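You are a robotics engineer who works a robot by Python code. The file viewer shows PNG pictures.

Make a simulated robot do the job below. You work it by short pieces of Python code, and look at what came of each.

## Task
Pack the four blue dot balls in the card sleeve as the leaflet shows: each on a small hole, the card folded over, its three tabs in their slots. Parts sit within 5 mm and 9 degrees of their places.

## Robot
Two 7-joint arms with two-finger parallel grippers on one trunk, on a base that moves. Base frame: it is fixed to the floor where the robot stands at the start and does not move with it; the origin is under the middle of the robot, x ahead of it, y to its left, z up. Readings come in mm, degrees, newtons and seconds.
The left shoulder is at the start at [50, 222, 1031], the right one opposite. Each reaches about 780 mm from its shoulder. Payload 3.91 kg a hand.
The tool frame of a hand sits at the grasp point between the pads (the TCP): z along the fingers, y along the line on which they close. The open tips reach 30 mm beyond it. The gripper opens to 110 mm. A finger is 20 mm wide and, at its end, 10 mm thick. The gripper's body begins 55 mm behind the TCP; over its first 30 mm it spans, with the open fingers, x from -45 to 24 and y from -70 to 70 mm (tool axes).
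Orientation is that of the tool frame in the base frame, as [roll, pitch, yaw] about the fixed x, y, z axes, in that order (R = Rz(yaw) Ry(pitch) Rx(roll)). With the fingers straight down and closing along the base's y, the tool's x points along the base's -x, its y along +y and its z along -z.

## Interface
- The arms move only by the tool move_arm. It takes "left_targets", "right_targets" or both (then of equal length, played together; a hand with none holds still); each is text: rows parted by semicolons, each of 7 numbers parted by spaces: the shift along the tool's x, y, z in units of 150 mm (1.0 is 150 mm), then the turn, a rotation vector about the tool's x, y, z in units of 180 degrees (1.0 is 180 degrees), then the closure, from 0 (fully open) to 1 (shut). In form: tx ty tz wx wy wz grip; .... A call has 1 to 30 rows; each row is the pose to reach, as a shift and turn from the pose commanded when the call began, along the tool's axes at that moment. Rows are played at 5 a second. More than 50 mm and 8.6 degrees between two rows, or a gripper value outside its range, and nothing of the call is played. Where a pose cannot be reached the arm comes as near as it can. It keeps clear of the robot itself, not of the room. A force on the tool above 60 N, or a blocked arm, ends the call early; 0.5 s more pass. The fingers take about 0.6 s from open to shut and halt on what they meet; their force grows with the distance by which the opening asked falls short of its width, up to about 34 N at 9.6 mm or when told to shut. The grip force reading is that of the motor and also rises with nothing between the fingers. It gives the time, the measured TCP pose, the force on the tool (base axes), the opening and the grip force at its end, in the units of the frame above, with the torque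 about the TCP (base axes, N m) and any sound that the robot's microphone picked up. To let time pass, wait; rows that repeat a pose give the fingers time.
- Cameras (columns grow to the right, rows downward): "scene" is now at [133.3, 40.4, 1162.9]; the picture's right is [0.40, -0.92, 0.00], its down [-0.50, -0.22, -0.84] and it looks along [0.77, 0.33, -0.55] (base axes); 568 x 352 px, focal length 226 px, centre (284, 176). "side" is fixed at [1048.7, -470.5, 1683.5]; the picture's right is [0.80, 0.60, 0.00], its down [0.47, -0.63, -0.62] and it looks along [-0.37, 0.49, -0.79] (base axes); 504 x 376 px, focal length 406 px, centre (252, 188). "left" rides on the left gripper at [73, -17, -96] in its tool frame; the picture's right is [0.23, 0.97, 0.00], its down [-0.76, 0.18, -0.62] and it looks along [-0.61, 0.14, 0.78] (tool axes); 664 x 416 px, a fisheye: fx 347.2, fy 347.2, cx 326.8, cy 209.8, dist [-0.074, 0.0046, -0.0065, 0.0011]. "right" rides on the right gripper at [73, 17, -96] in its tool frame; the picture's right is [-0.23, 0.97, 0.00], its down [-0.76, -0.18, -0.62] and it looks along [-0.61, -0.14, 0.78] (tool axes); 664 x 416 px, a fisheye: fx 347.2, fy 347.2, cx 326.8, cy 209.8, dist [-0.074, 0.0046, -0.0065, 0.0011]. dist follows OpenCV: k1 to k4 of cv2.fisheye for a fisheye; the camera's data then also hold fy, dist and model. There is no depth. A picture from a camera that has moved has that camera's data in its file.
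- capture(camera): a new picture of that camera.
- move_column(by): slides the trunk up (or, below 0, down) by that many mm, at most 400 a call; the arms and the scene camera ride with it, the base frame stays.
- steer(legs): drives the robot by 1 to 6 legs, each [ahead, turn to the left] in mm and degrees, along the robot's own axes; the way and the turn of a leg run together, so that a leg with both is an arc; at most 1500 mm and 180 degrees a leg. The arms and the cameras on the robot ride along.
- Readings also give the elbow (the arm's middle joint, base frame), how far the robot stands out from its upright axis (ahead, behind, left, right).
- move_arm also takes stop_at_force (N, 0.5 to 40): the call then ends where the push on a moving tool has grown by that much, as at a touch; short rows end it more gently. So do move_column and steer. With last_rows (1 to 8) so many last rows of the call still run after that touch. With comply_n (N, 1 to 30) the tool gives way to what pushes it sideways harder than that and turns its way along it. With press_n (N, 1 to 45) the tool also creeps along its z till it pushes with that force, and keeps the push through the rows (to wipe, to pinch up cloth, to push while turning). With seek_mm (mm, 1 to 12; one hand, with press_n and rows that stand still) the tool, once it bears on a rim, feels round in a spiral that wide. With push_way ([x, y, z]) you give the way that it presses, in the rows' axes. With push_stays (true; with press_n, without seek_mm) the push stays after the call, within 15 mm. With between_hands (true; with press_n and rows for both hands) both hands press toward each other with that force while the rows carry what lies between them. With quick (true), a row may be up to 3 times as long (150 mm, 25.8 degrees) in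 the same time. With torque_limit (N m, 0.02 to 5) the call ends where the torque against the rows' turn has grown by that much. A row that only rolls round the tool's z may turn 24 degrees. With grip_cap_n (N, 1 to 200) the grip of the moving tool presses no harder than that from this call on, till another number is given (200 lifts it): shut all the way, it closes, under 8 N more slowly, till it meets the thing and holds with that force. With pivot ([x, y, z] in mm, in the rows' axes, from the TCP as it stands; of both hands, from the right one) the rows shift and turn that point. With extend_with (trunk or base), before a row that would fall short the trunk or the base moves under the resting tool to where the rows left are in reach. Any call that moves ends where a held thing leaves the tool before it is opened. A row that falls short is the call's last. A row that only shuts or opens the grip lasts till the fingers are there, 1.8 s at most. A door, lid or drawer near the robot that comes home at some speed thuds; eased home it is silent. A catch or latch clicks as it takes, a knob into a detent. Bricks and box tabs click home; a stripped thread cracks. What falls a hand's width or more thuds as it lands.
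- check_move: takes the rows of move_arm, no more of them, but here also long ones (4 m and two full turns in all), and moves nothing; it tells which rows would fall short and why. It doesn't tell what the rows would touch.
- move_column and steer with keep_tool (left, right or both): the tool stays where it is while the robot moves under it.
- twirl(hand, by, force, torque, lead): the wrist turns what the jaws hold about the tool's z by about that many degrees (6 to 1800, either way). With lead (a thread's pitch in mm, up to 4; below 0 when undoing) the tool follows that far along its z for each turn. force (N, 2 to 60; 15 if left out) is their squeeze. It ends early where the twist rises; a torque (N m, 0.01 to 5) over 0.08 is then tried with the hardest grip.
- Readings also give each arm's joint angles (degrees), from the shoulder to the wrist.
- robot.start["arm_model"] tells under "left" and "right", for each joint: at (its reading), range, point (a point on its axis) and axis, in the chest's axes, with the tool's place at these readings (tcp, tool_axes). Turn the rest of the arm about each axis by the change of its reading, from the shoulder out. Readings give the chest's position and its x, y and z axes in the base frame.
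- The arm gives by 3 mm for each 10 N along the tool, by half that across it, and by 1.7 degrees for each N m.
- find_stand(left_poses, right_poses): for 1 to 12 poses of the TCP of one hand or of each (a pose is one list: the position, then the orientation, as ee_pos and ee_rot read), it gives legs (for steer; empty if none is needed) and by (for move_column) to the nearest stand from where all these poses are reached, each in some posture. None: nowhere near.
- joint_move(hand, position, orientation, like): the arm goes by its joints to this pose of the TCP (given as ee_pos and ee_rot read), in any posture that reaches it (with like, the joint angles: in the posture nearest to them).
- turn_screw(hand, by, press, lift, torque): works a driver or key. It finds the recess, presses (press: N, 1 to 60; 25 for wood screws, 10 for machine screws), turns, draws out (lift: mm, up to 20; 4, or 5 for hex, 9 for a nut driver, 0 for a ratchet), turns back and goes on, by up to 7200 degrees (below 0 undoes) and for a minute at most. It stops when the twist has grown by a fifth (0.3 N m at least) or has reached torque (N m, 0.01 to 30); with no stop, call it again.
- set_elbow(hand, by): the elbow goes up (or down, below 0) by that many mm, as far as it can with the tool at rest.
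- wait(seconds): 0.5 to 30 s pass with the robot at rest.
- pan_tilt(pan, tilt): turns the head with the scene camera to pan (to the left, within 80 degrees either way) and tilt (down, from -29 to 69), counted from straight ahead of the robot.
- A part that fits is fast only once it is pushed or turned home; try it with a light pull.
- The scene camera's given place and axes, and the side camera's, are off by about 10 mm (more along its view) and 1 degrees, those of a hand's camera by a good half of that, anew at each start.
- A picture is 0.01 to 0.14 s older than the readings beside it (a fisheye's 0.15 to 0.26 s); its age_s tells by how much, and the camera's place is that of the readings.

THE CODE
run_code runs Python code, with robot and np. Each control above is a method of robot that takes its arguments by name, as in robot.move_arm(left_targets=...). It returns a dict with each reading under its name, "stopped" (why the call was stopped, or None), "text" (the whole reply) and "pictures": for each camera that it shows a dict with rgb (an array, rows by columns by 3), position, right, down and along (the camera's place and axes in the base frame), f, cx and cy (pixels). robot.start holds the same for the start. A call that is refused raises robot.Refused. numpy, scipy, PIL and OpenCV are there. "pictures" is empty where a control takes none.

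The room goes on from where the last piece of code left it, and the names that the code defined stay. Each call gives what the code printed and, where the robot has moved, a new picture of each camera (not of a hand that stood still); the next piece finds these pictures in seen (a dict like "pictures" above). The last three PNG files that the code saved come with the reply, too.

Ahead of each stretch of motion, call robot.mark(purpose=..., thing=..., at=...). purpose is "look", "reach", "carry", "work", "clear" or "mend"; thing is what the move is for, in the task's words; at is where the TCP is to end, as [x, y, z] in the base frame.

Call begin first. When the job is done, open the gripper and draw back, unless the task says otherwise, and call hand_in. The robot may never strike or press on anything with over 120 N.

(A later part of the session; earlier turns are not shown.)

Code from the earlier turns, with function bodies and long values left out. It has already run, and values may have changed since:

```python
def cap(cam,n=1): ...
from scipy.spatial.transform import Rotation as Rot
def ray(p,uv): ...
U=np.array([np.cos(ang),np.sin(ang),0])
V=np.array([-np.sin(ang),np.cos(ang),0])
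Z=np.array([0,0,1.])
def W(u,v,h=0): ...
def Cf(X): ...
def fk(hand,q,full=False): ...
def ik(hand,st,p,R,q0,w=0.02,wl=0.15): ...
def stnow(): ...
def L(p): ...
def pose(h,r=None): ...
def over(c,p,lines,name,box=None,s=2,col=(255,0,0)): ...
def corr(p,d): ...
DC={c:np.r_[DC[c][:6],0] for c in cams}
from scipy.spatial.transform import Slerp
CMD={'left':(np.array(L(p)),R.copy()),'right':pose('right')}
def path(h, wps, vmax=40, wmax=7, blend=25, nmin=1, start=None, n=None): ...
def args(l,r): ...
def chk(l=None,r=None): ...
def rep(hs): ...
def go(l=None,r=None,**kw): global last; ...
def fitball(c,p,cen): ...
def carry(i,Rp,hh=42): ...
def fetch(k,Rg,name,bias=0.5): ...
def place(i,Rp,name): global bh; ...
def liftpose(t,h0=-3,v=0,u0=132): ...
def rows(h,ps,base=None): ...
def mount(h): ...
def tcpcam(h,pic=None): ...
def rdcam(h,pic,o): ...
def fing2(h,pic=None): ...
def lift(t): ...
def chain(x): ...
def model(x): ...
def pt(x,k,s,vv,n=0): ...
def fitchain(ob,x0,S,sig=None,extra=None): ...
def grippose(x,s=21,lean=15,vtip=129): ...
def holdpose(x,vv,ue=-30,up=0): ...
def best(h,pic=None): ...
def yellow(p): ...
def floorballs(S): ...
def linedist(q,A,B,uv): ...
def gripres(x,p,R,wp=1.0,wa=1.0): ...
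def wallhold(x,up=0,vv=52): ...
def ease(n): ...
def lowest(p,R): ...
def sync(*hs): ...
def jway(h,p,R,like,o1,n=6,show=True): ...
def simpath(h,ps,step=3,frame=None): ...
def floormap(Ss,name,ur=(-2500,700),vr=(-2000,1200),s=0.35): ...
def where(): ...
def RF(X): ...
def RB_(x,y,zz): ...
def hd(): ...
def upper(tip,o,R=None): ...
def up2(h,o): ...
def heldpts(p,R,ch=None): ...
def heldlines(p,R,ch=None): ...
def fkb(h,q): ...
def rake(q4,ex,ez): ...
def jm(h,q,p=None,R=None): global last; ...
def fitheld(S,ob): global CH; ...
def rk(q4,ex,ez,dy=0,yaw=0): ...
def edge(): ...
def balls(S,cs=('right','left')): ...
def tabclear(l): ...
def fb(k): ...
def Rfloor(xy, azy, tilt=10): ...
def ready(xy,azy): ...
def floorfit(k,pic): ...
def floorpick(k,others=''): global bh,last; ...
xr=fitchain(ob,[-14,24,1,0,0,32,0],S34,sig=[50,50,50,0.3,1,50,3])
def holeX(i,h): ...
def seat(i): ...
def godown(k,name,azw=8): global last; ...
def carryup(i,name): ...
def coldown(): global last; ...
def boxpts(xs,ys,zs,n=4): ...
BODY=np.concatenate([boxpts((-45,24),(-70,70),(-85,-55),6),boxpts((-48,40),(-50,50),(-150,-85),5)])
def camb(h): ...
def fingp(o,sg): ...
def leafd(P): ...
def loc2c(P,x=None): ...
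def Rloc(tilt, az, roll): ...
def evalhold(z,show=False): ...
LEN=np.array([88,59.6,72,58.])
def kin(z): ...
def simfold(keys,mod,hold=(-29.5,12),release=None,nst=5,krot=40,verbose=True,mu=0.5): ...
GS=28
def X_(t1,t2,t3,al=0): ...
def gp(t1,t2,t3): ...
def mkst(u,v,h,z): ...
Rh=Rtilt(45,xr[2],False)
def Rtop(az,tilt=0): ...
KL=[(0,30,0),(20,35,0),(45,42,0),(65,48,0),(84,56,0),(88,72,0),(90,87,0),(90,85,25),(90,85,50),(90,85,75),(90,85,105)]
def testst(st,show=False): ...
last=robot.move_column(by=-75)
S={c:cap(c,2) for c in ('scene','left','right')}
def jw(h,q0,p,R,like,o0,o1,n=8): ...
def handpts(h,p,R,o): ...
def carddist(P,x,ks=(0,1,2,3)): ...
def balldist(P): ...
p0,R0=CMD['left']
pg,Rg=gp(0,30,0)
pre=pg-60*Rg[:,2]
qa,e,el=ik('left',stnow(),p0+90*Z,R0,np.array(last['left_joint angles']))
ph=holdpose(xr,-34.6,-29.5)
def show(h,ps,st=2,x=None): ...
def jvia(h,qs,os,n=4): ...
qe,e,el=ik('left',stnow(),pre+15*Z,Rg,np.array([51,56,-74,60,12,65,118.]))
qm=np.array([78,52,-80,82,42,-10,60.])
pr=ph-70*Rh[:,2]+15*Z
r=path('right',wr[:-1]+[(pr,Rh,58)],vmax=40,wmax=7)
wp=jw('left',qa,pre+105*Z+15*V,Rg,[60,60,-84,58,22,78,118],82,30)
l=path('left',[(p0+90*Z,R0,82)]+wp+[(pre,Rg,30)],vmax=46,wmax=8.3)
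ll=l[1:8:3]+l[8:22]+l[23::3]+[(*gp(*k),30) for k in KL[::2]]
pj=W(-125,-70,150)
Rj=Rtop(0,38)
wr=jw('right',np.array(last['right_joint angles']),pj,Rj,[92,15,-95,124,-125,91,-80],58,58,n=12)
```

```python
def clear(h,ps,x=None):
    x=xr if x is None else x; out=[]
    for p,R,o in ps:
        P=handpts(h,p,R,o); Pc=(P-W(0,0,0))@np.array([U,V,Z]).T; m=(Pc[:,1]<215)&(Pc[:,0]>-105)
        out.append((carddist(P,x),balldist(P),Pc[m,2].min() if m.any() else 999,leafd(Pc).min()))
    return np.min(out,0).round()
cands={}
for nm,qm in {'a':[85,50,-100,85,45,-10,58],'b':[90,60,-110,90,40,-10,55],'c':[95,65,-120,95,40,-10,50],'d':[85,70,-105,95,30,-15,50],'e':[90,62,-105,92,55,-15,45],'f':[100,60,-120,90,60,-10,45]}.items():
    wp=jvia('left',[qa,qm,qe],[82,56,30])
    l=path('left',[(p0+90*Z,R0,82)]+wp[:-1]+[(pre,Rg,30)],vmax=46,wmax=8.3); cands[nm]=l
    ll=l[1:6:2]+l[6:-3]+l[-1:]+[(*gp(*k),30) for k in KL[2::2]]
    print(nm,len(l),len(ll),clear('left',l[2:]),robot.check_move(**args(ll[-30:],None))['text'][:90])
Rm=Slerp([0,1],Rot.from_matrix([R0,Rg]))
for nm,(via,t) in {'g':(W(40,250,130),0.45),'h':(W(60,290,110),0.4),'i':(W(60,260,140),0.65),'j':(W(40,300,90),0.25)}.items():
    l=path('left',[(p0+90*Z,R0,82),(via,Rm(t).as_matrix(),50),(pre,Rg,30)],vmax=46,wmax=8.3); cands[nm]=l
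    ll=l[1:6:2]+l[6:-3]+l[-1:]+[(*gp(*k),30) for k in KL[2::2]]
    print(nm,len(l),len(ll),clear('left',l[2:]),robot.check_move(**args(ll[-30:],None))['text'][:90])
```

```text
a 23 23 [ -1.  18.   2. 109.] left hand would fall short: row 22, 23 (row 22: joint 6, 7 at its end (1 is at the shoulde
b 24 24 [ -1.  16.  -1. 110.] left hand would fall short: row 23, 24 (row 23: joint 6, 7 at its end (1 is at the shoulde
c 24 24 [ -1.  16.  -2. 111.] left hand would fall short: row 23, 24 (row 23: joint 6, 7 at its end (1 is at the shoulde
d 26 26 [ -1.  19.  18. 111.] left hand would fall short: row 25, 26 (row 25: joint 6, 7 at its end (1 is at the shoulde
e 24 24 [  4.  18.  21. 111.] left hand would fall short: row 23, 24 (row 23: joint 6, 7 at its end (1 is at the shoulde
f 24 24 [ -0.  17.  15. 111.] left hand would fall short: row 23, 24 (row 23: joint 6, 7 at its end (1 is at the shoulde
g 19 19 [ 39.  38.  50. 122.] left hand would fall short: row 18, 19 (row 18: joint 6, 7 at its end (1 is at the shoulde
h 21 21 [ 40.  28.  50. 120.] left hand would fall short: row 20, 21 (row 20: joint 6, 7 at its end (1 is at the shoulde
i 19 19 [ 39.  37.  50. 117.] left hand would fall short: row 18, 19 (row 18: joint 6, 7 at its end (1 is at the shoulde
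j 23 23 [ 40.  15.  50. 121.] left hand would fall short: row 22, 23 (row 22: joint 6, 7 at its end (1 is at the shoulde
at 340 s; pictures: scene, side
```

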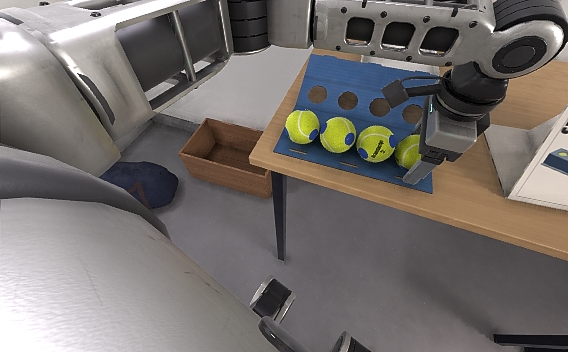

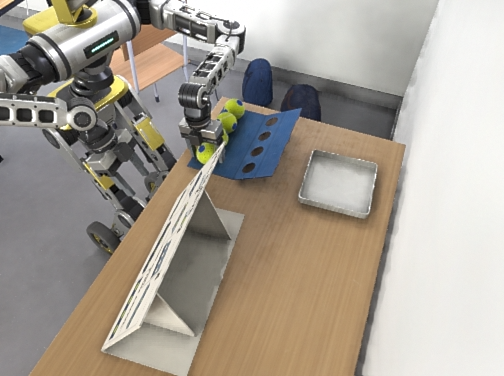

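```python
for via,t in [(W(0,60,150),0.15),(W(10,160,150),0.3),(W(20,230,140),0.3)]:
    Rv=Rm(t).as_matrix(); qv,e,el=ik('left',stnow(),via,Rv,np.array([80,35,-65,100,85,-95,0.]))
    for up,back in ((90,15),(50,40),(20,60)):
        wp=jw('left',qv,pre+up*Z-back*Rg[:,2],Rg,[51,56,-74,60,12,65,118],30,30,n=14)
        print(Cf(via).round(),up,back,clear('left',wp),max(Cf(w[0])[0] for w in wp).round())
```

```text
left [ 82.  45. -66. 107.  93. -95.  -6.] -> [ 56.  69. -73.  64.  11.  71. 128.] 0.0
[ -0.  60. 150.] 90 15 [ 41.  62.  86. 230.] 259.0
left [ 82.  45. -66. 107.  93. -95.  -6.] -> [ 52.  65. -74.  55.  12.  78. 124.] 0.0
[ -0.  60. 150.] 50 40 [ 11.  61.  56. 228.] 271.0
left [ 82.  45. -66. 107.  93. -95.  -6.] -> [ 49.  62. -74.  45.  13.  85. 122.] 0.0
[ -0.  60. 150.] 20 60 [  0.  62.  38. 225.] 284.0
left [ 70.  67. -54. 107. 107. -86. -18.] -> [ 56.  69. -73.  64.  11.  71. 128.] 0.0
[ 10. 160. 150.] 90 15 [ 49.  70. 109. 350.] 259.0
left [ 70.  67. -54. 107. 107. -86. -18.] -> [ 52.  65. -74.  55.  12.  78. 124.] 0.0
[ 10. 160. 150.] 50 40 [ 40.  71. 104. 350.] 269.0
left [ 70.  67. -54. 107. 107. -86. -18.] -> [ 49.  62. -74.  45.  13.  85. 122.] 0.0
[ 10. 160. 150.] 20 60 [ 34.  72.  92. 349.] 280.0
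left [ 70.  76. -58. 103. 112. -86. -32.] -> [ 56.  69. -73.  64.  11.  71. 128.] 0.0
[ 20. 230. 140.] 90 15 [ 70.  95. 104. 422.] 262.0
left [ 70.  76. -58. 103. 112. -86. -32.] -> [ 52.  65. -74.  55.  12.  78. 124.] 0.0
[ 20. 230. 140.] 50 40 [ 66.  96. 102. 423.] 270.0
left [ 70.  76. -58. 103. 112. -86. -32.] -> [ 49.  62. -74.  45.  13.  85. 122.] 0.0
[ 20. 230. 140.] 20 60 [ 64.  97. 101. 423.] 280.0
at 340 s; pictures: none, as the robot has not moved
```

```python
q=corr(S['scene'],DC['scene']); d=ray(q,np.array([[152,112.],[105,150.]])); wl=[Cf(q['position']-a*q['position'][2]/a[2]).round() for a in d]; print('left wall foot',wl)
assert min(w[1] for w in wl)>700
l=path('left',[(p0+90*Z,R0,82),(W(10,160,150),Rm(0.3).as_matrix(),30)],vmax=44,wmax=8); print(clear('left',l[1:]))
if chk(l):
    robot.mark(purpose="reach",thing="left end of the card's front wall",at=L(pg))
    go(l); assert not last['stopped']
    pj_=pre+70*Z-10*Rg[:,2]
    wp=jw('left',np.array(last['left_joint angles']),pj_,Rg,[51,56,-74,60,12,65,118],30,30,n=14); cl=clear('left',wp); print(cl)
    if cl.min()>25:
        last=robot.joint_move(hand='left',position=L(pj_),orientation=[float(a) for a in Rot.from_matrix(Rg).as_euler('xyz',degrees=True)],like=[54,66,-73,62,11,71,126])
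        CMD['left']=(pj_,Rg); rep(['left']); where()
```

```text
left wall foot [array([ 611., 1475., -801.]), array([ 189., 1517., -801.])]
[ 50.  13.  51. 105.]
check: every row is in reach
t 342.0 stopped None {"left joints allow a turn about the tool's z of": [150.0, -190.0]}
  left card [  9.8 162.4 150.7] err [-0.9  2.2  0.7] 0.1 F [ 0.6  0.2 -0.9] T [ 0.01 -0.01 -0.06] open 45.5 0.3 q [ 76.  69. -63. 108. 110. -83. -20.] el [-167.  463.  241.]
left [ 76.  69. -63. 108. 110. -83. -20.] -> [ 54.  66. -73.  61.  11.  72. 126.] 0.0
[ 49.  71. 109. 354.]
t 346.2 stopped None {}
  left card [138.7 255.7 106. ] err [-0.  -0.6 -1. ] 0.2 F [-0.1  1.2  0.4] T [0.01 0.03 0.02] open 29.5 0.0 q [ 53.  66. -72.  61.  10.  72. 126.] el [-177.  458.  183.]
robot [-458.   29.] z 1063.8 heading -14.6 out [554.0, 293.0, 589.0, 529.0] travel [-305.0, 177.0] None None
at 346 s; pictures: scene, left, side
```

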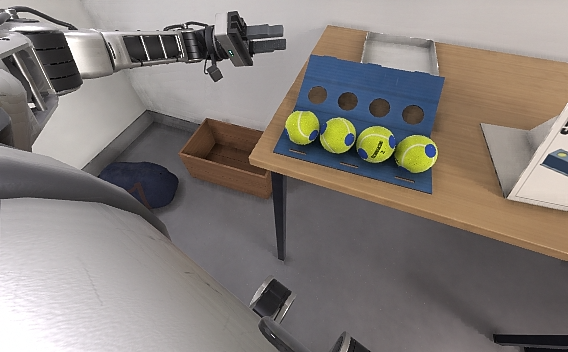

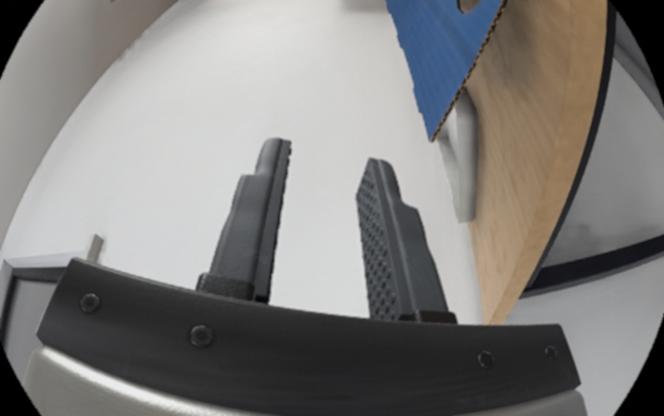

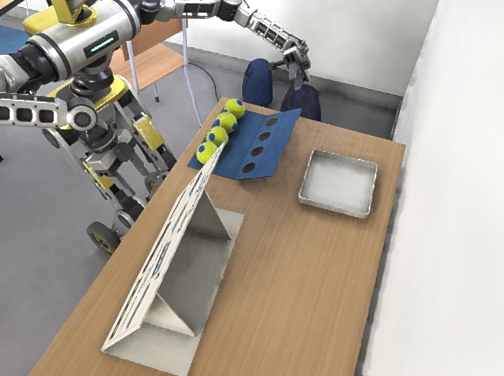

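```python
pj=W(-112,-45,135); Rj=Rtop(0,40)
wr=jw('right',np.array(last['right_joint angles']),pj,Rj,[92,15,-95,124,-125,91,-80],58,58,n=14); cl=clear('right',wr); print(cl,RF(pj-190*Rj[:,2]))
assert cl.min()>40
robot.mark(purpose="reach",thing="base of the card, to hold it down",at=L(ph))
last=robot.joint_move(hand='right',position=L(pj),orientation=[float(a) for a in Rot.from_matrix(Rj).as_euler('xyz',degrees=True)],like=[100,15,-96,130,-122,90,-80])
CMD['right']=(pj,Rj); rep(['right']); where()
```

```text
right [ -36.  126.   36.  126.  -89.   51. -132.] -> [  97.   16.  -91.  132. -124.   93.  -81.] 0.1
[83. 60. 48. 82.] [ 235.20761709  -17.61684459 1081.75582109]
t 351.1 stopped None {}
  right card [-112.7  -46.4  134.9] err [-0.3 -1.5 -0.1] 0.3 F [ 0.2  0.3 -0.1] T [-0.01  0.01  0.  ] open 57.3 0.2 q [ 100.   16.  -93.  132. -123.   90.  -79.] el [-204. -334.  313.]
robot [-458.   29.] z 1063.7 heading -14.6 out [554.0, 293.0, 589.0, 348.0] travel [-305.0, 177.0] None None
at 351 s; pictures: scene, right, side
```

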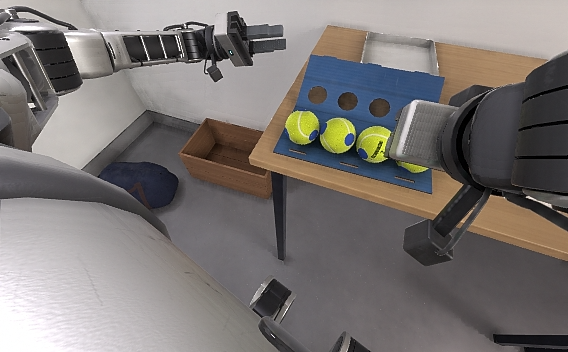

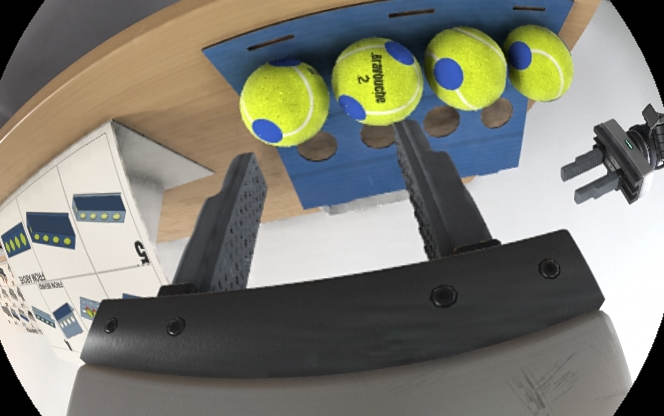

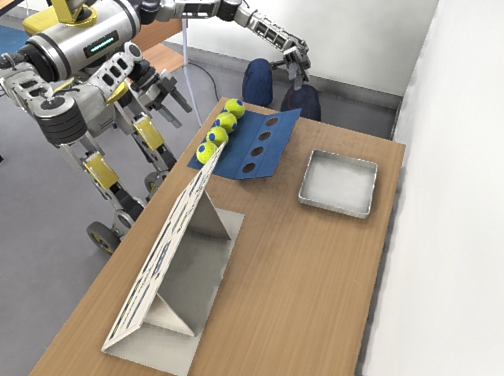

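```python
pic=cap('right',2)
for i in range(4):
    cc,n=fitball('right',pic,holeX(i,31)); print(i,(Cf(cc)-Cf(holeX(i,31))).round(1),n)
sync('left','right')
l=path('left',[(pg-62*Rg[:,2],Rg,30),(pg-32*Rg[:,2],Rg,30)],vmax=26)
r=path('right',[(ph-60*Rh[:,2]+10*Z,Rh,58),(ph-28*Rh[:,2]+4*Z,Rh,58)],vmax=26)
print(clear('left',l),clear('right',r),clear('right',[(ph,Rh,58)]),clear('right',[(ph+4*Z,Rh,58)]))
if chk(l,r):
    go(l,r)
    S={c:cap(c,2) for c in ('scene','left','right')}
    for i in (1,2,3):
        cc,n=fitball('right',S['right'],holeX(i,31)); print(i,(Cf(cc)-Cf(holeX(i,31))).round(1),n)
    over('right',S['right'],model(xr),'a.png',s=1.5); over('left',S['left'],model(xr),'c.png',s=1.5)
    for h in ('left','right'): print(h,'cam',Cf(tcpcam(h,S[h])[0]).round(1),'read',Cf(pose(h)[0]).round(1),'cmd',Cf(CMD[h][0]).round(1))
```

```text
0 [-2.4 -2.8  1.9] 35
1 [-2.8 -2.3  3.4] 32
2 [-3.2 -1.2  4.9] 20
3 [-2.1 -0.3  6.2] 29
[ 17. 107.  12. 430.] [ 24.  13.  25. 185.] [ -0.   4.   1. 175.] [  4.   2.   5. 176.]
check: every row is in reach
t 352.8 stopped None {"left joints allow a turn about the tool's z of": [310.0, -60.0], "right joints allow a turn about the tool's z of": [270.0, -130.0]}
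  left card [146.7 220.7  42.7] err [-1.7  0.5  0.8] 0.2 F [ 0.3 -0.7  0.3] T [ 0.05 -0.    0.01] open 29.5 0.0 q [ 50.  56. -72.  52.  10.  73. 120.] el [-158.  421.  149.]
  right card [-79.1  -8.   52. ] err [-0.6  0.6 -1.3] 0.4 F [ 0.3  0.4 -0.2] T [-0.01 -0.01 -0.03] open 57.3 0.1 q [  92.    6. -107.  121. -141.   86.  -73.] el [-181. -288.  268.]
1 [-4.  -1.9 -0.2] 20
2 [-4.3 -0.   0.2] 28
3 [-4.6  1.1  0.3] 14
left cam [147.2 220.2  43.5] read [146.7 220.7  42.7] cmd [148.2 219.8  42. ]
right cam [-79.5  -7.9  50.9] read [-79.1  -8.   52. ] cmd [-78.7  -8.7  53.3]
at 353 s; pictures: scene, right, left, side, a.png, c.png
```

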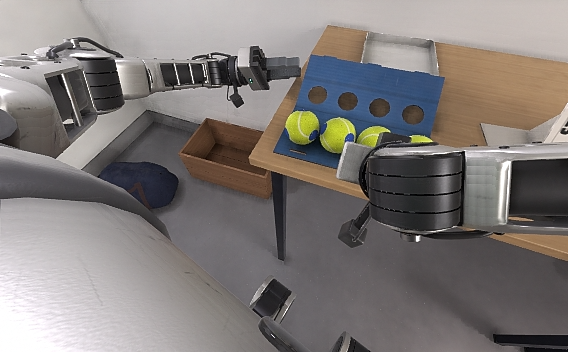

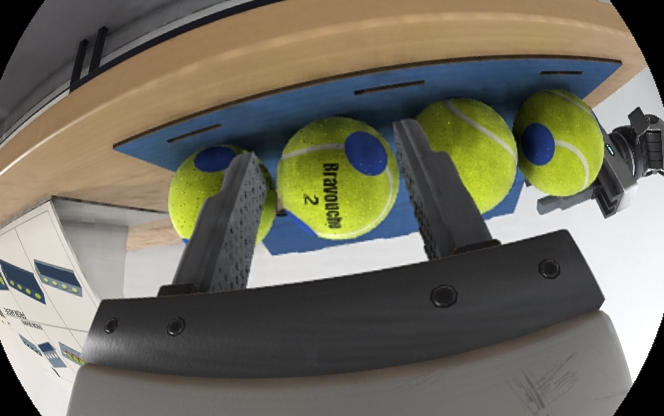

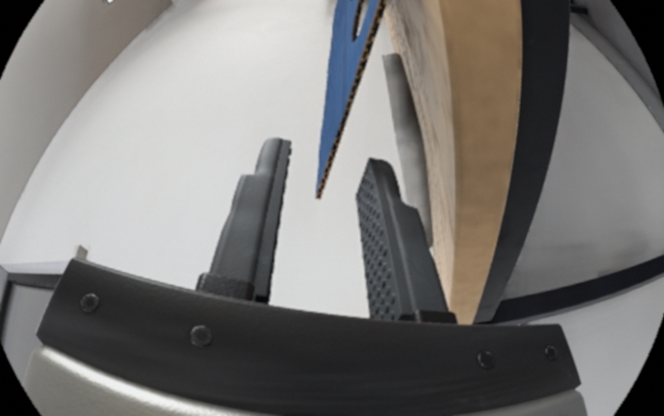

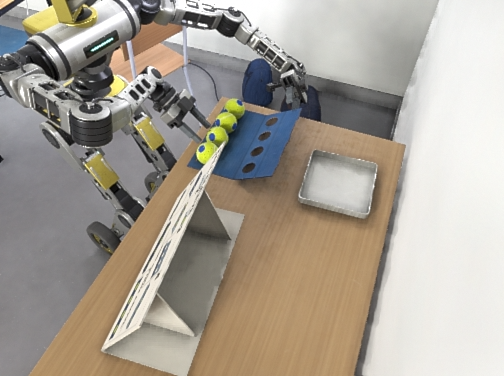

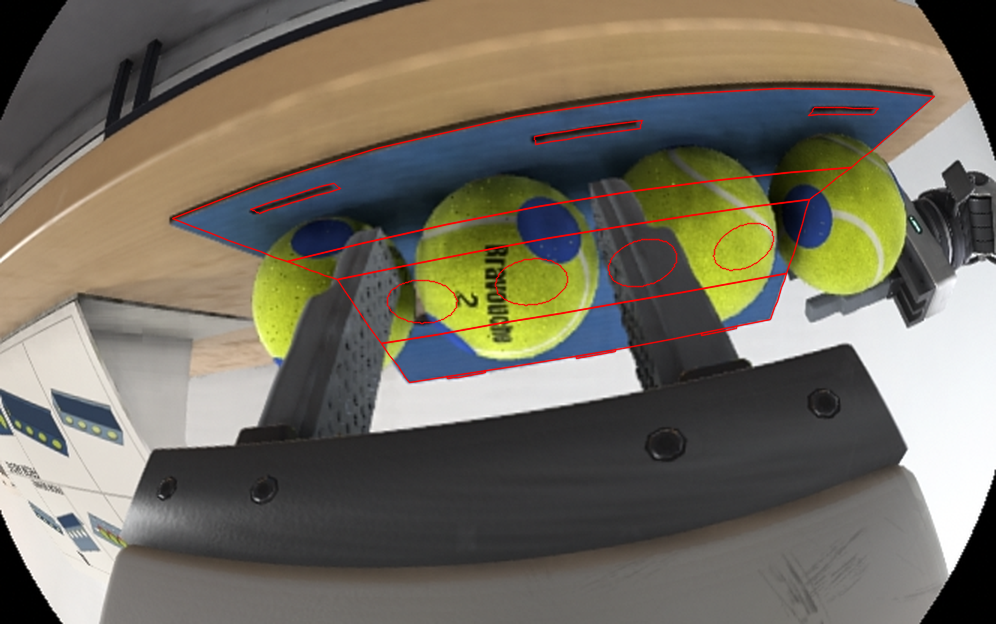

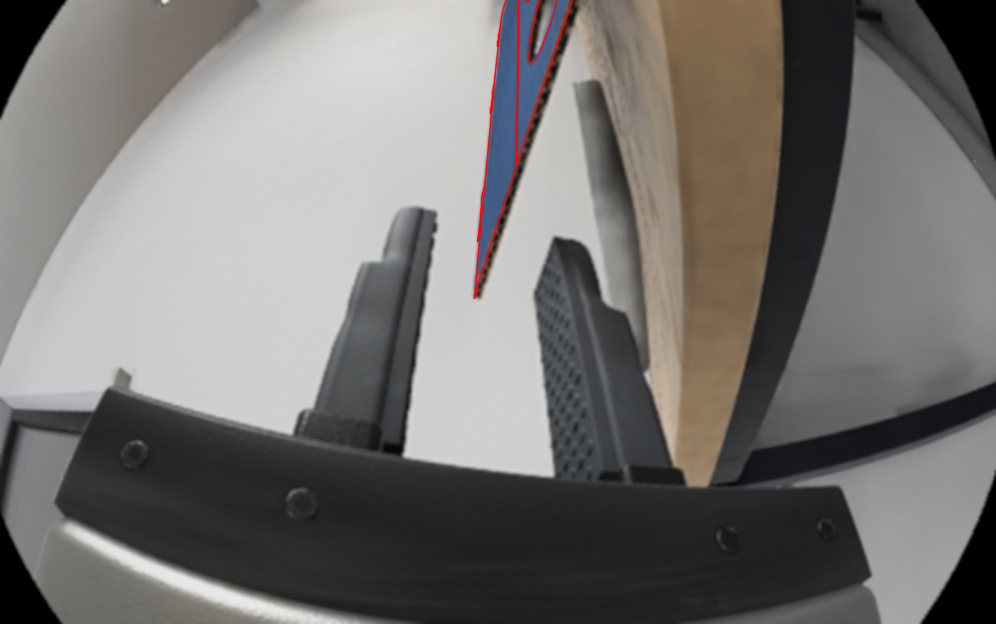

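```python
sync('left','right')
ph=holdpose(xr,-34.6,-30.5)
l=path('left',[(pg,Rg,22)],vmax=16)
r=path('right',[(ph+2.5*Z-1*U,Rh,58)],vmax=16)
go(l,r,stop_at_force=5)
if not last['stopped']:
    robot.mark(purpose="work",thing="base of the card, held down",at=L(ph))
    go(None,[(*CMD['right'],58)]*2,press_n=13,push_way=[float(a) for a in Rh.T@(-Z)],push_stays=True)
    print(last['text'][:600])
    print('target',Cf(ph).round(1),Cf(pg).round(1))
    S={c:cap(c,2) for c in ('left','right')}
    over('right',S['right'],model(xr),'a.png',s=1.5); over('left',S['left'],model(xr),'c.png',s=1.5)
    for h in ('left','right'): print(h,'cam',Cf(tcpcam(h,S[h])[0]).round(1),'read',Cf(pose(h)[0]).round(1),'cmd',Cf(CMD[h][0]).round(1))
```

```text
t 354.7 stopped None {"left joints allow a turn about the tool's z of": [320.0, -60.0], "right joints allow a turn about the tool's z of": [270.0, -130.0]}
  left card [156.2 189.4  48.3] err [0.1 0.4 2.2] 0.2 F [-0.7 -0.2 -0.2] T [-0.    0.03 -0.02] open 22.6 0.0 q [ 51.  53. -72.  54.   9.  69. 121.] el [-147.  413.  144.]
  right card [-58.7  -8.   31.8] err [ 2.1  0.8 -0.2] 0.3 F [-0.6  0.1 -0.3] T [-0.   -0.01  0.02] open 57.3 0.1 q [  90.    6. -109.  116. -145.   81.  -74.] el [-181. -285.  255.]
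t 355.4 stopped None {'left_mean force': [0.39, 0.36, 0.15], 'right_mean force': [-1.14, -0.41, 8.21], 'right_still pressing with': 13, "right joints allow a turn about the tool's z of": [270.0, -130.0]}
  right card [-59.   -6.8  29.6] err [ 1.5  1.9 -2.4] 1.1 F [ 0.5  0.1 15.3] T [-0.14 -0.23  0.  ] open 57.3 0.0 q [  89.    6. -110.  116. -146.   82.  -73.] el [-183. -286.  254.]
t: 355.4
left_ee_pos: [552.9, 404.8, 848.6]
left_ee_rot: [-81.5, 28.9, -145.8]
left_contact_force: [-0.6, 0.0, 0.3]
left_mean force: [0.39, 0.36, 0.15]
left_wrist_torque: [0.03, 0.02, 0.02]
left_opening: 22.6
left_grip_force: 0.1
left_joint angles: [50.9, 53.4, -71.9, 53.5, 9.2, 68.7, 120.7]
left_elbow: [201.4, 537.3, 945.0]
right_ee_pos: [400.1, 157.3, 830.8]
right_ee_rot: [179.7, 46.1, -163.3]
right_contact_force: [0.5, 0.2, 15.3]
right_mean force: [-1.14, -0.41, 8.21]
right_still pressing with: 13
right_wrist_torque: [-0.07, -0.26, 0.0]
right_opening: 57.3
right_grip_force: 0.0
right_joint 
target [-59.9  -8.3  29.5] [156.  189.1  46.1]
left cam [157.  188.5  46.9] read [155.3 189.9  47.4] cmd [156.  189.1  46.1]
right cam [-57.2  -7.7  29.7] read [-59.   -6.8  29.6] cmd [-60.9  -8.3  32. ]
at 355 s; pictures: scene, right, left, side, a.png, c.png
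```

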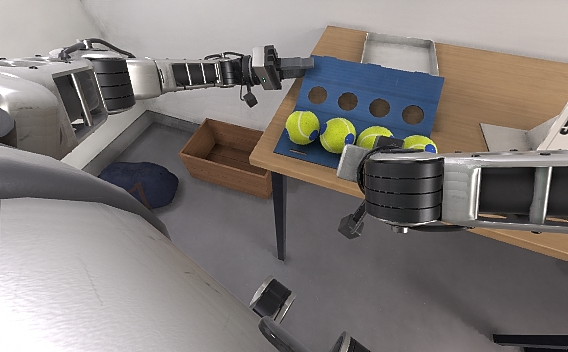

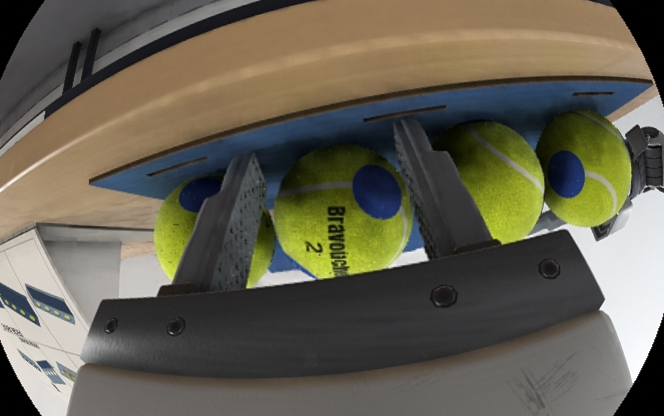

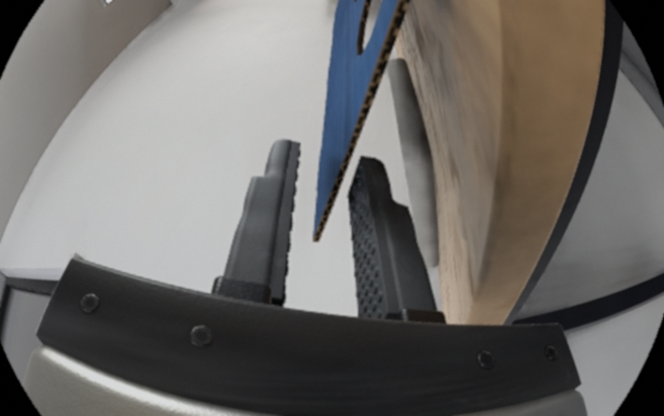

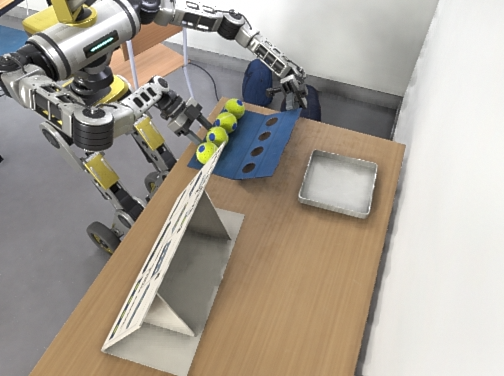

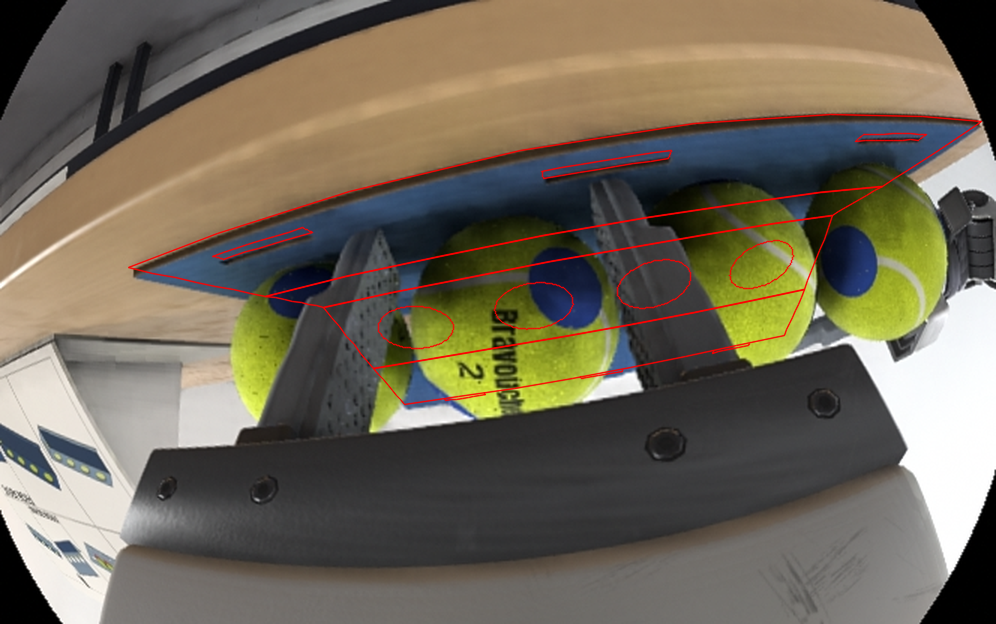

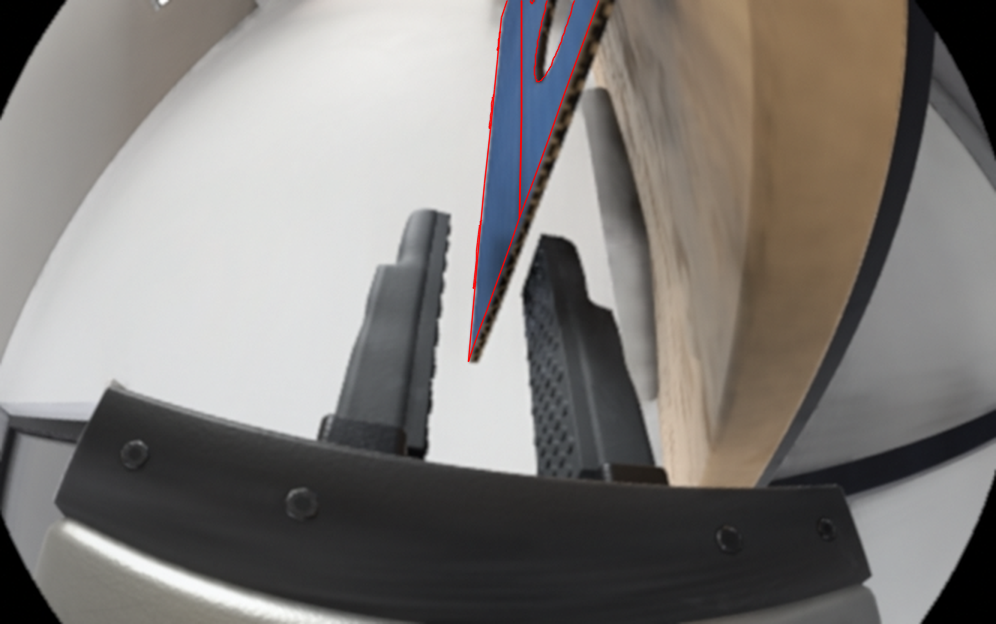

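```python
def foldrows(keys,step=7.5,off=None,x0=None):
    x0=xr if x0 is None else x0
    K=np.array(keys,float); s=np.r_[0,np.cumsum(np.abs(np.diff(K,axis=0)).sum(1))]; b=min(step*0.8,s[-1]/4); n=max(2,int(np.ceil((s[-1]+2*b)/step))); out=[]
    for t in np.linspace(-b,s[-1]+b,n+1)[1:]:
        ts=np.clip(t+np.linspace(-b,b,21),0,s[-1]); k=[np.interp(ts,s,K[:,j]).mean() for j in range(3)]
        p,R=grippose(np.r_[x0[:3],0,k],s=GS); out.append((p+(0 if off is None else off),R,0))
    return out
assert chk([(*gp(*k),0) for k in KL])
l=foldrows([(0,30,0),(20,36,0),(45,44,0)],step=6)
robot.mark(purpose="work",thing="card, back wall folded up",at=L(gp(84,57,0)[0]))
go([(pg,Rg,0)],grip_cap_n=200)
assert 1<last['left_opening']<3.5 and last['right_contact_force'][2]>8
go(l)
S={c:cap(c,2) for c in ('scene','left','right')}; x=X_(45,44,0)
over('right',S['right'],model(x),'a.png',s=1.5); over('left',S['left'],model(x),'c.png',s=1.5); over('scene',S['scene'],model(x),'b.png',box=(220,0,480,200),s=4)
```

```text
check: every row is in reach
t 356.2 stopped None {'left_mean force': [0.27, -0.3, -0.05], 'right_mean force': [-0.3, 0.07, 15.1], 'right_still pressing with': 13, "left joints allow a turn about the tool's z of": [320.0, -60.0]}
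  left card [155.6 187.6  46.2] err [ 0.  -1.5  0.1] 0.4 F [-0.1  0.1  0.5] T [-0.02 -0.02  0.02] open 1.7 34.1 q [ 51.  53. -72.  53.   9.  69. 121.] el [-149.  415.  147.]
t 358.9 stopped None {'right_still pressing with': 13, "left joints allow a turn about the tool's z of": [280.0, -110.0]}
  left card [ 60.3 187.8 134.6] err [-0.3  0.8  0.3] 0.3 F [ 1.4  2.2 -1.8] T [ 0.08 -0.05 -0.05] open 1.7 34.1 q [ 40.  68. -56.  82.   8.  70.  67.] el [-200.  470.  174.]
at 359 s; pictures: scene, left, side, a.png, c.png, b.png
```

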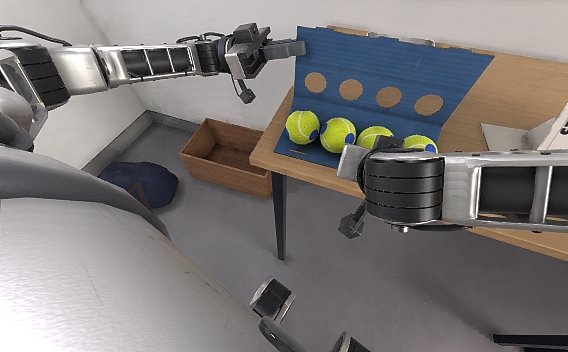

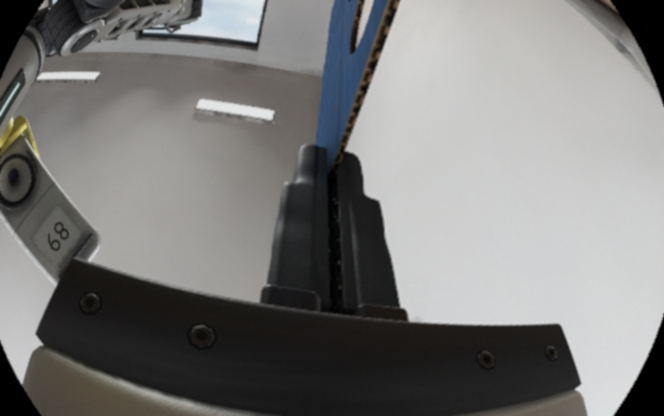

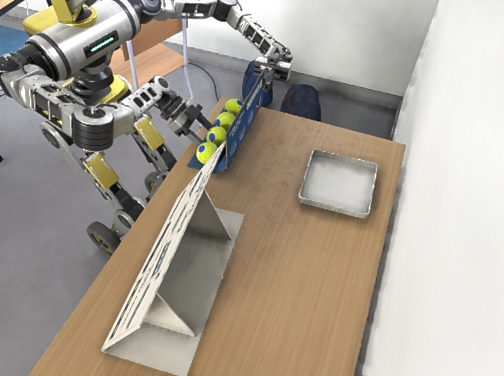

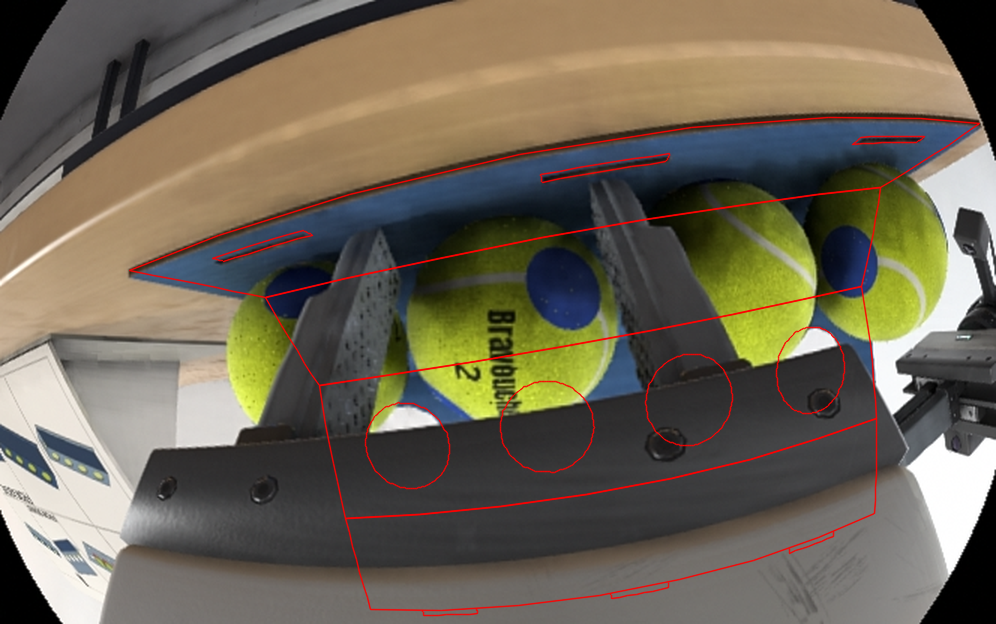

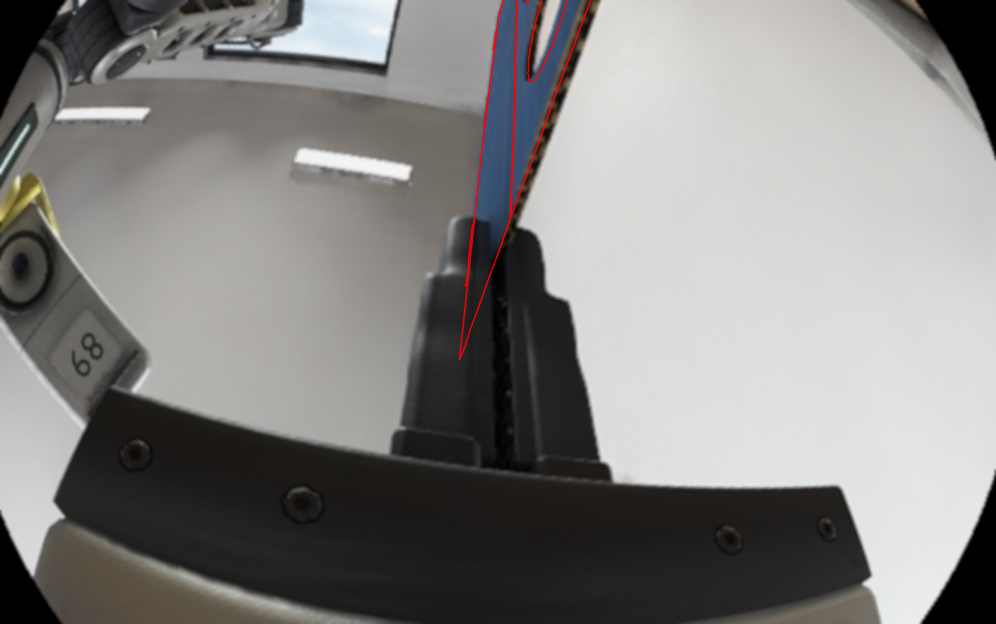

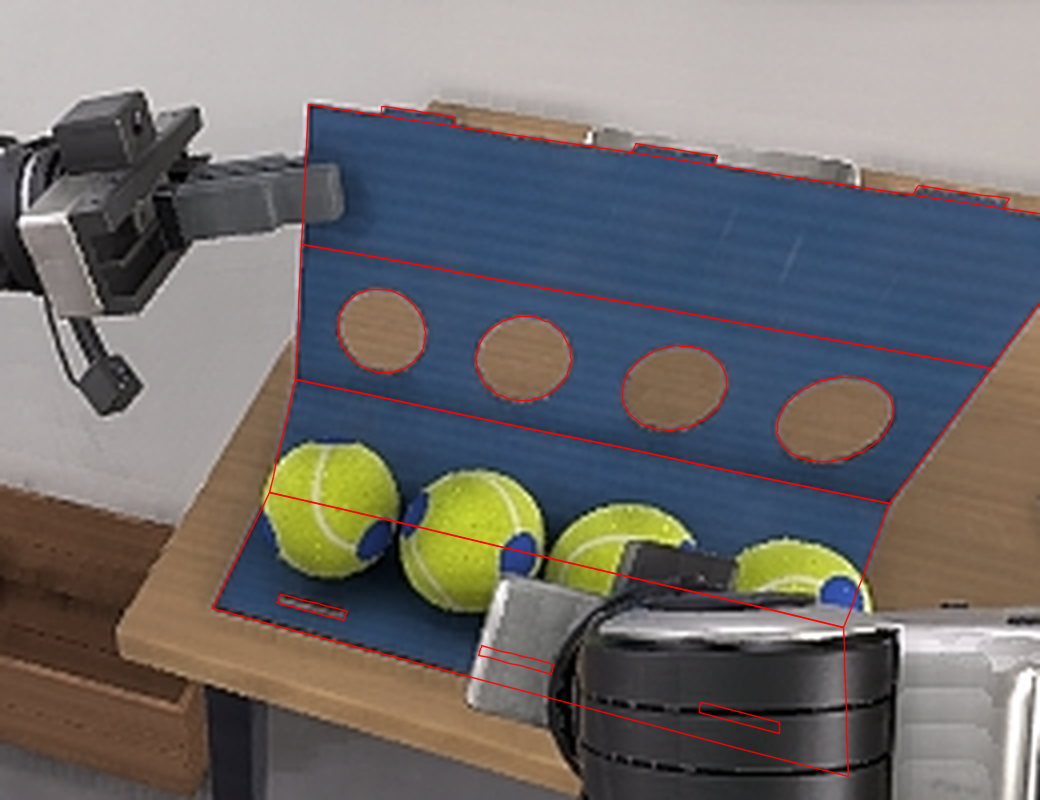

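```python
P=handpts('right',*best('right'),58)
for k in [(89,47,0),(89,50,0),(84,56,0),(80,61,0),(80,64,0)]: print(k,round(carddist(P,X_(*k),(2,3)),1))
l=foldrows([(45,44,0),(70,47,0),(89,48,0)],step=6,off=1.0*V)
go(l); print(last['right_contact_force'])
S={c:cap(c,2) for c in ('scene','left','right')}; x=X_(89,48,0)
over('right',S['right'],model(x),'a.png',s=1.5); over('left',S['left'],model(x),'c.png',s=1.5); over('scene',S['scene'],model(x),'b.png',box=(200,0,480,200),s=4)
```

```text
(89, 47, 0) 28.2
(89, 50, 0) 21.8
(84, 56, 0) 22.8
(80, 61, 0) 22.7
(80, 64, 0) 15.8
t 361.2 stopped None {'right_still pressing with': 13, "left joints allow a turn about the tool's z of": [250.0, -160.0]}
  left card [-49.9 186.3 122.6] err [-0.2  0.7  0.1] 0.2 F [ 2.2  0.  -0.7] T [ 0.19 -0.03  0.23] open 1.7 33.6 q [ 24.  80. -51. 101.   6.  72.  13.] el [-244.  505.  210.]
[0.8, -0.2, 13.5]
at 361 s; pictures: scene, left, side, a.png, c.png, b.png
```

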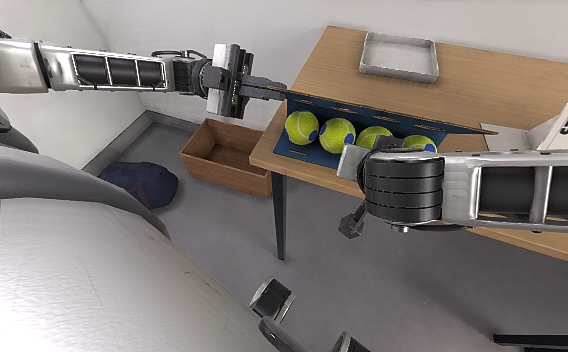

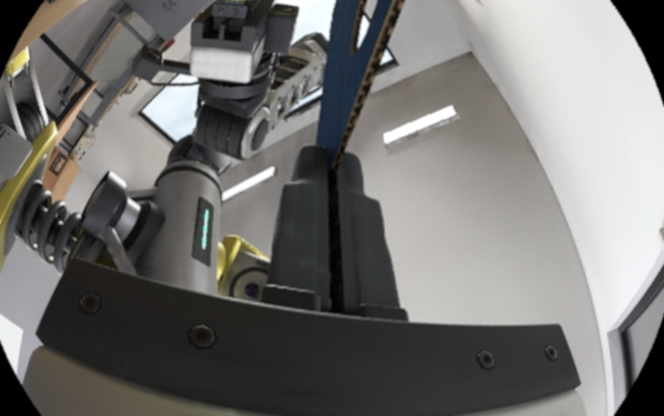

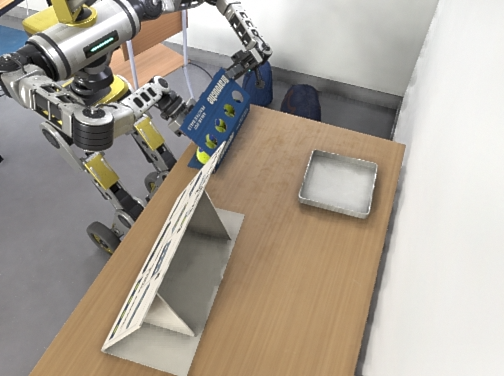

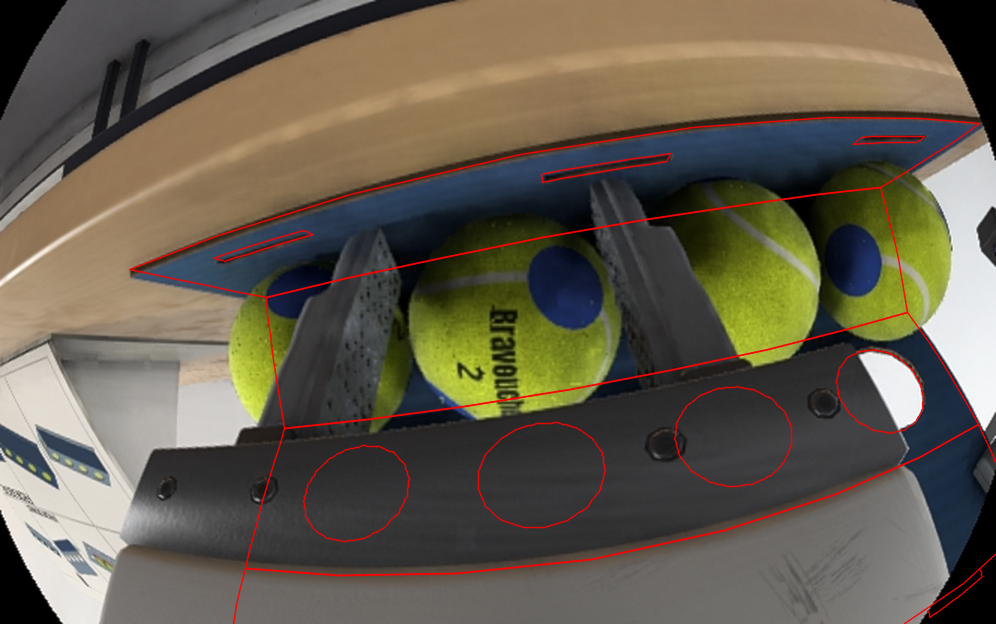

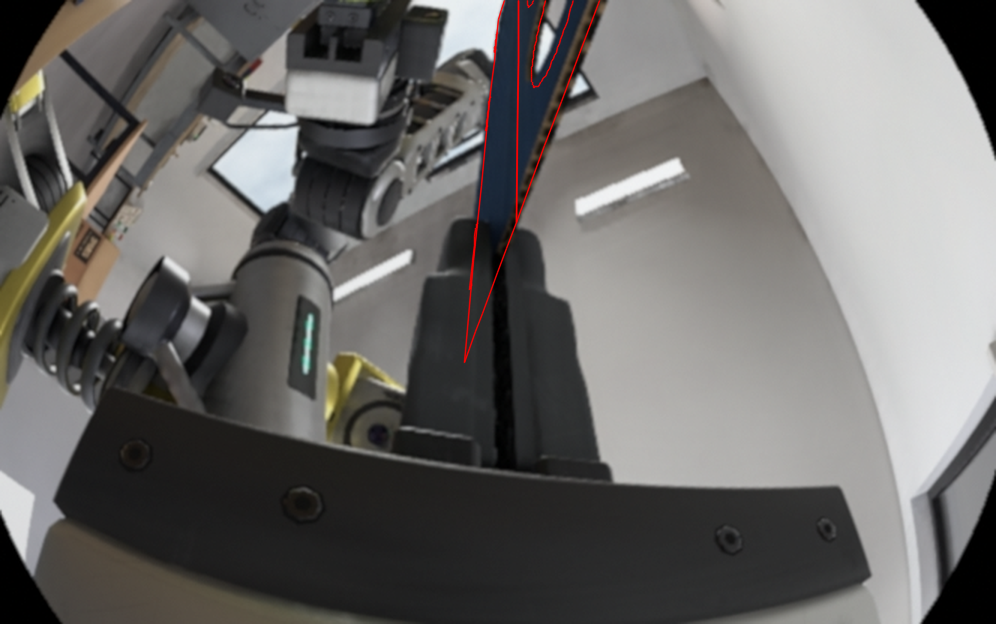

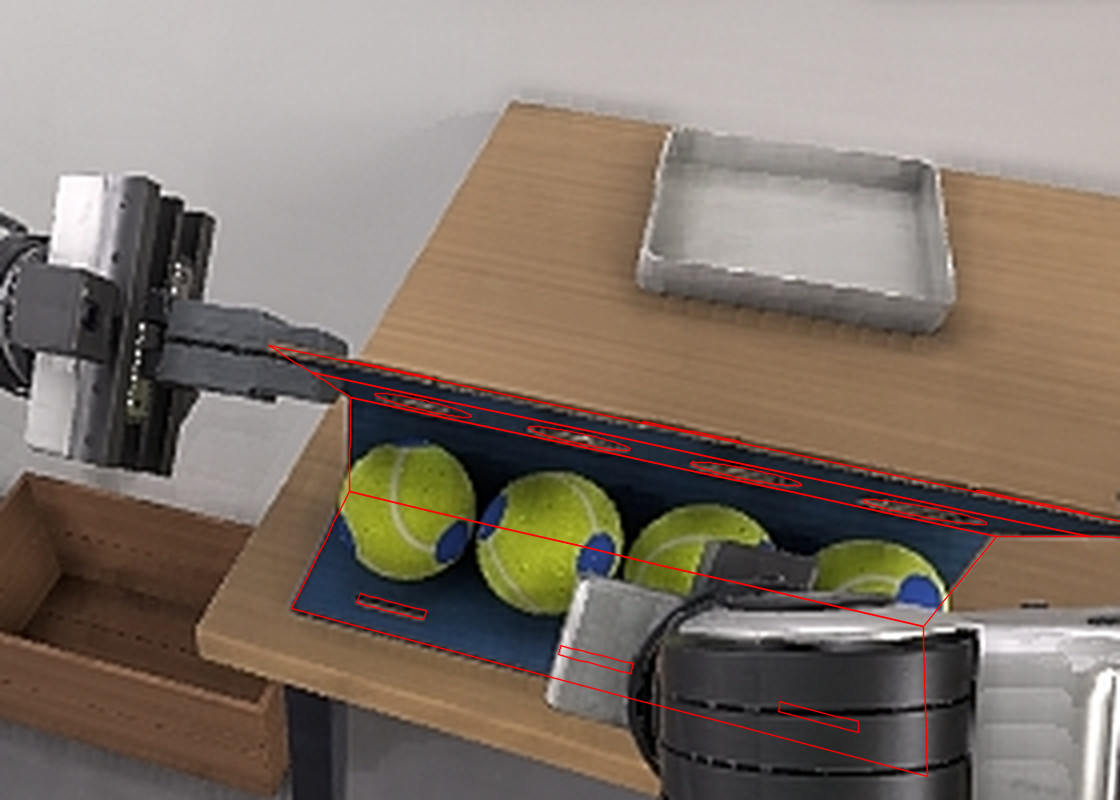

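```python
l=foldrows([(89,48,0),(79,63,0)],step=8,off=1.0*V)
go(l+[l[-1]]); print(last['right_contact_force'],np.array([U,V,Z])@last['left_mean force'])
S={c:cap(c,2) for c in ('scene','left','right')}; x=X_(79,63,0)
over('right',S['right'],model(x),'a.png',s=1.5); over('scene',S['scene'],model(x),'b.png',box=(200,0,520,200),s=3.5)
# the right hand's way out
pa,Ra=best('right'); pb=W(-158,-9,112); Rb=Rtop(0,33)
r=path('right',[(pa-45*Ra[:,2]+2*Z,Ra,58),(pb,Rb,58)],vmax=30,start=(pa,Ra,58))
for p,R,o in r:
    P=handpts('right',p,R,o); print(Cf(p).round(),round(carddist(P,x,(2,3))),round(balldist(P)),RF(p-190*R[:,2]).round(),min(RF(a)[0] for a in P).round())
for k in [(83,68,0),(87,73,0),(90,78,0),(90,87,0)]: print(k,round(carddist(P,X_(*k),(2,3))))
```

```text
t 362.4 stopped None {'right_still pressing with': 13, "left joints allow a turn about the tool's z of": [240.0, -160.0]}
  left card [-45.8 185.3 116.7] err [-0.9 -0.6  1.4] 0.4 F [0.4 0.9 2.1] T [ 0.05 -0.07  0.03] open 1.7 34.0 q [ 24.  79. -50.  99.   3.  73.  10.] el [-240.  499.  203.]
Traceback (most recent call last):
  File "code110", line 2, in <module>
    go(l+[l[-1]]); print(last['right_contact_force'],np.array([U,V,Z])@last['left_mean force'])
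                                                                       ~~~~^^^^^^^^^^^^^^^^^^^
KeyError: 'left_mean force'
at 362 s; pictures: scene, left, side
```

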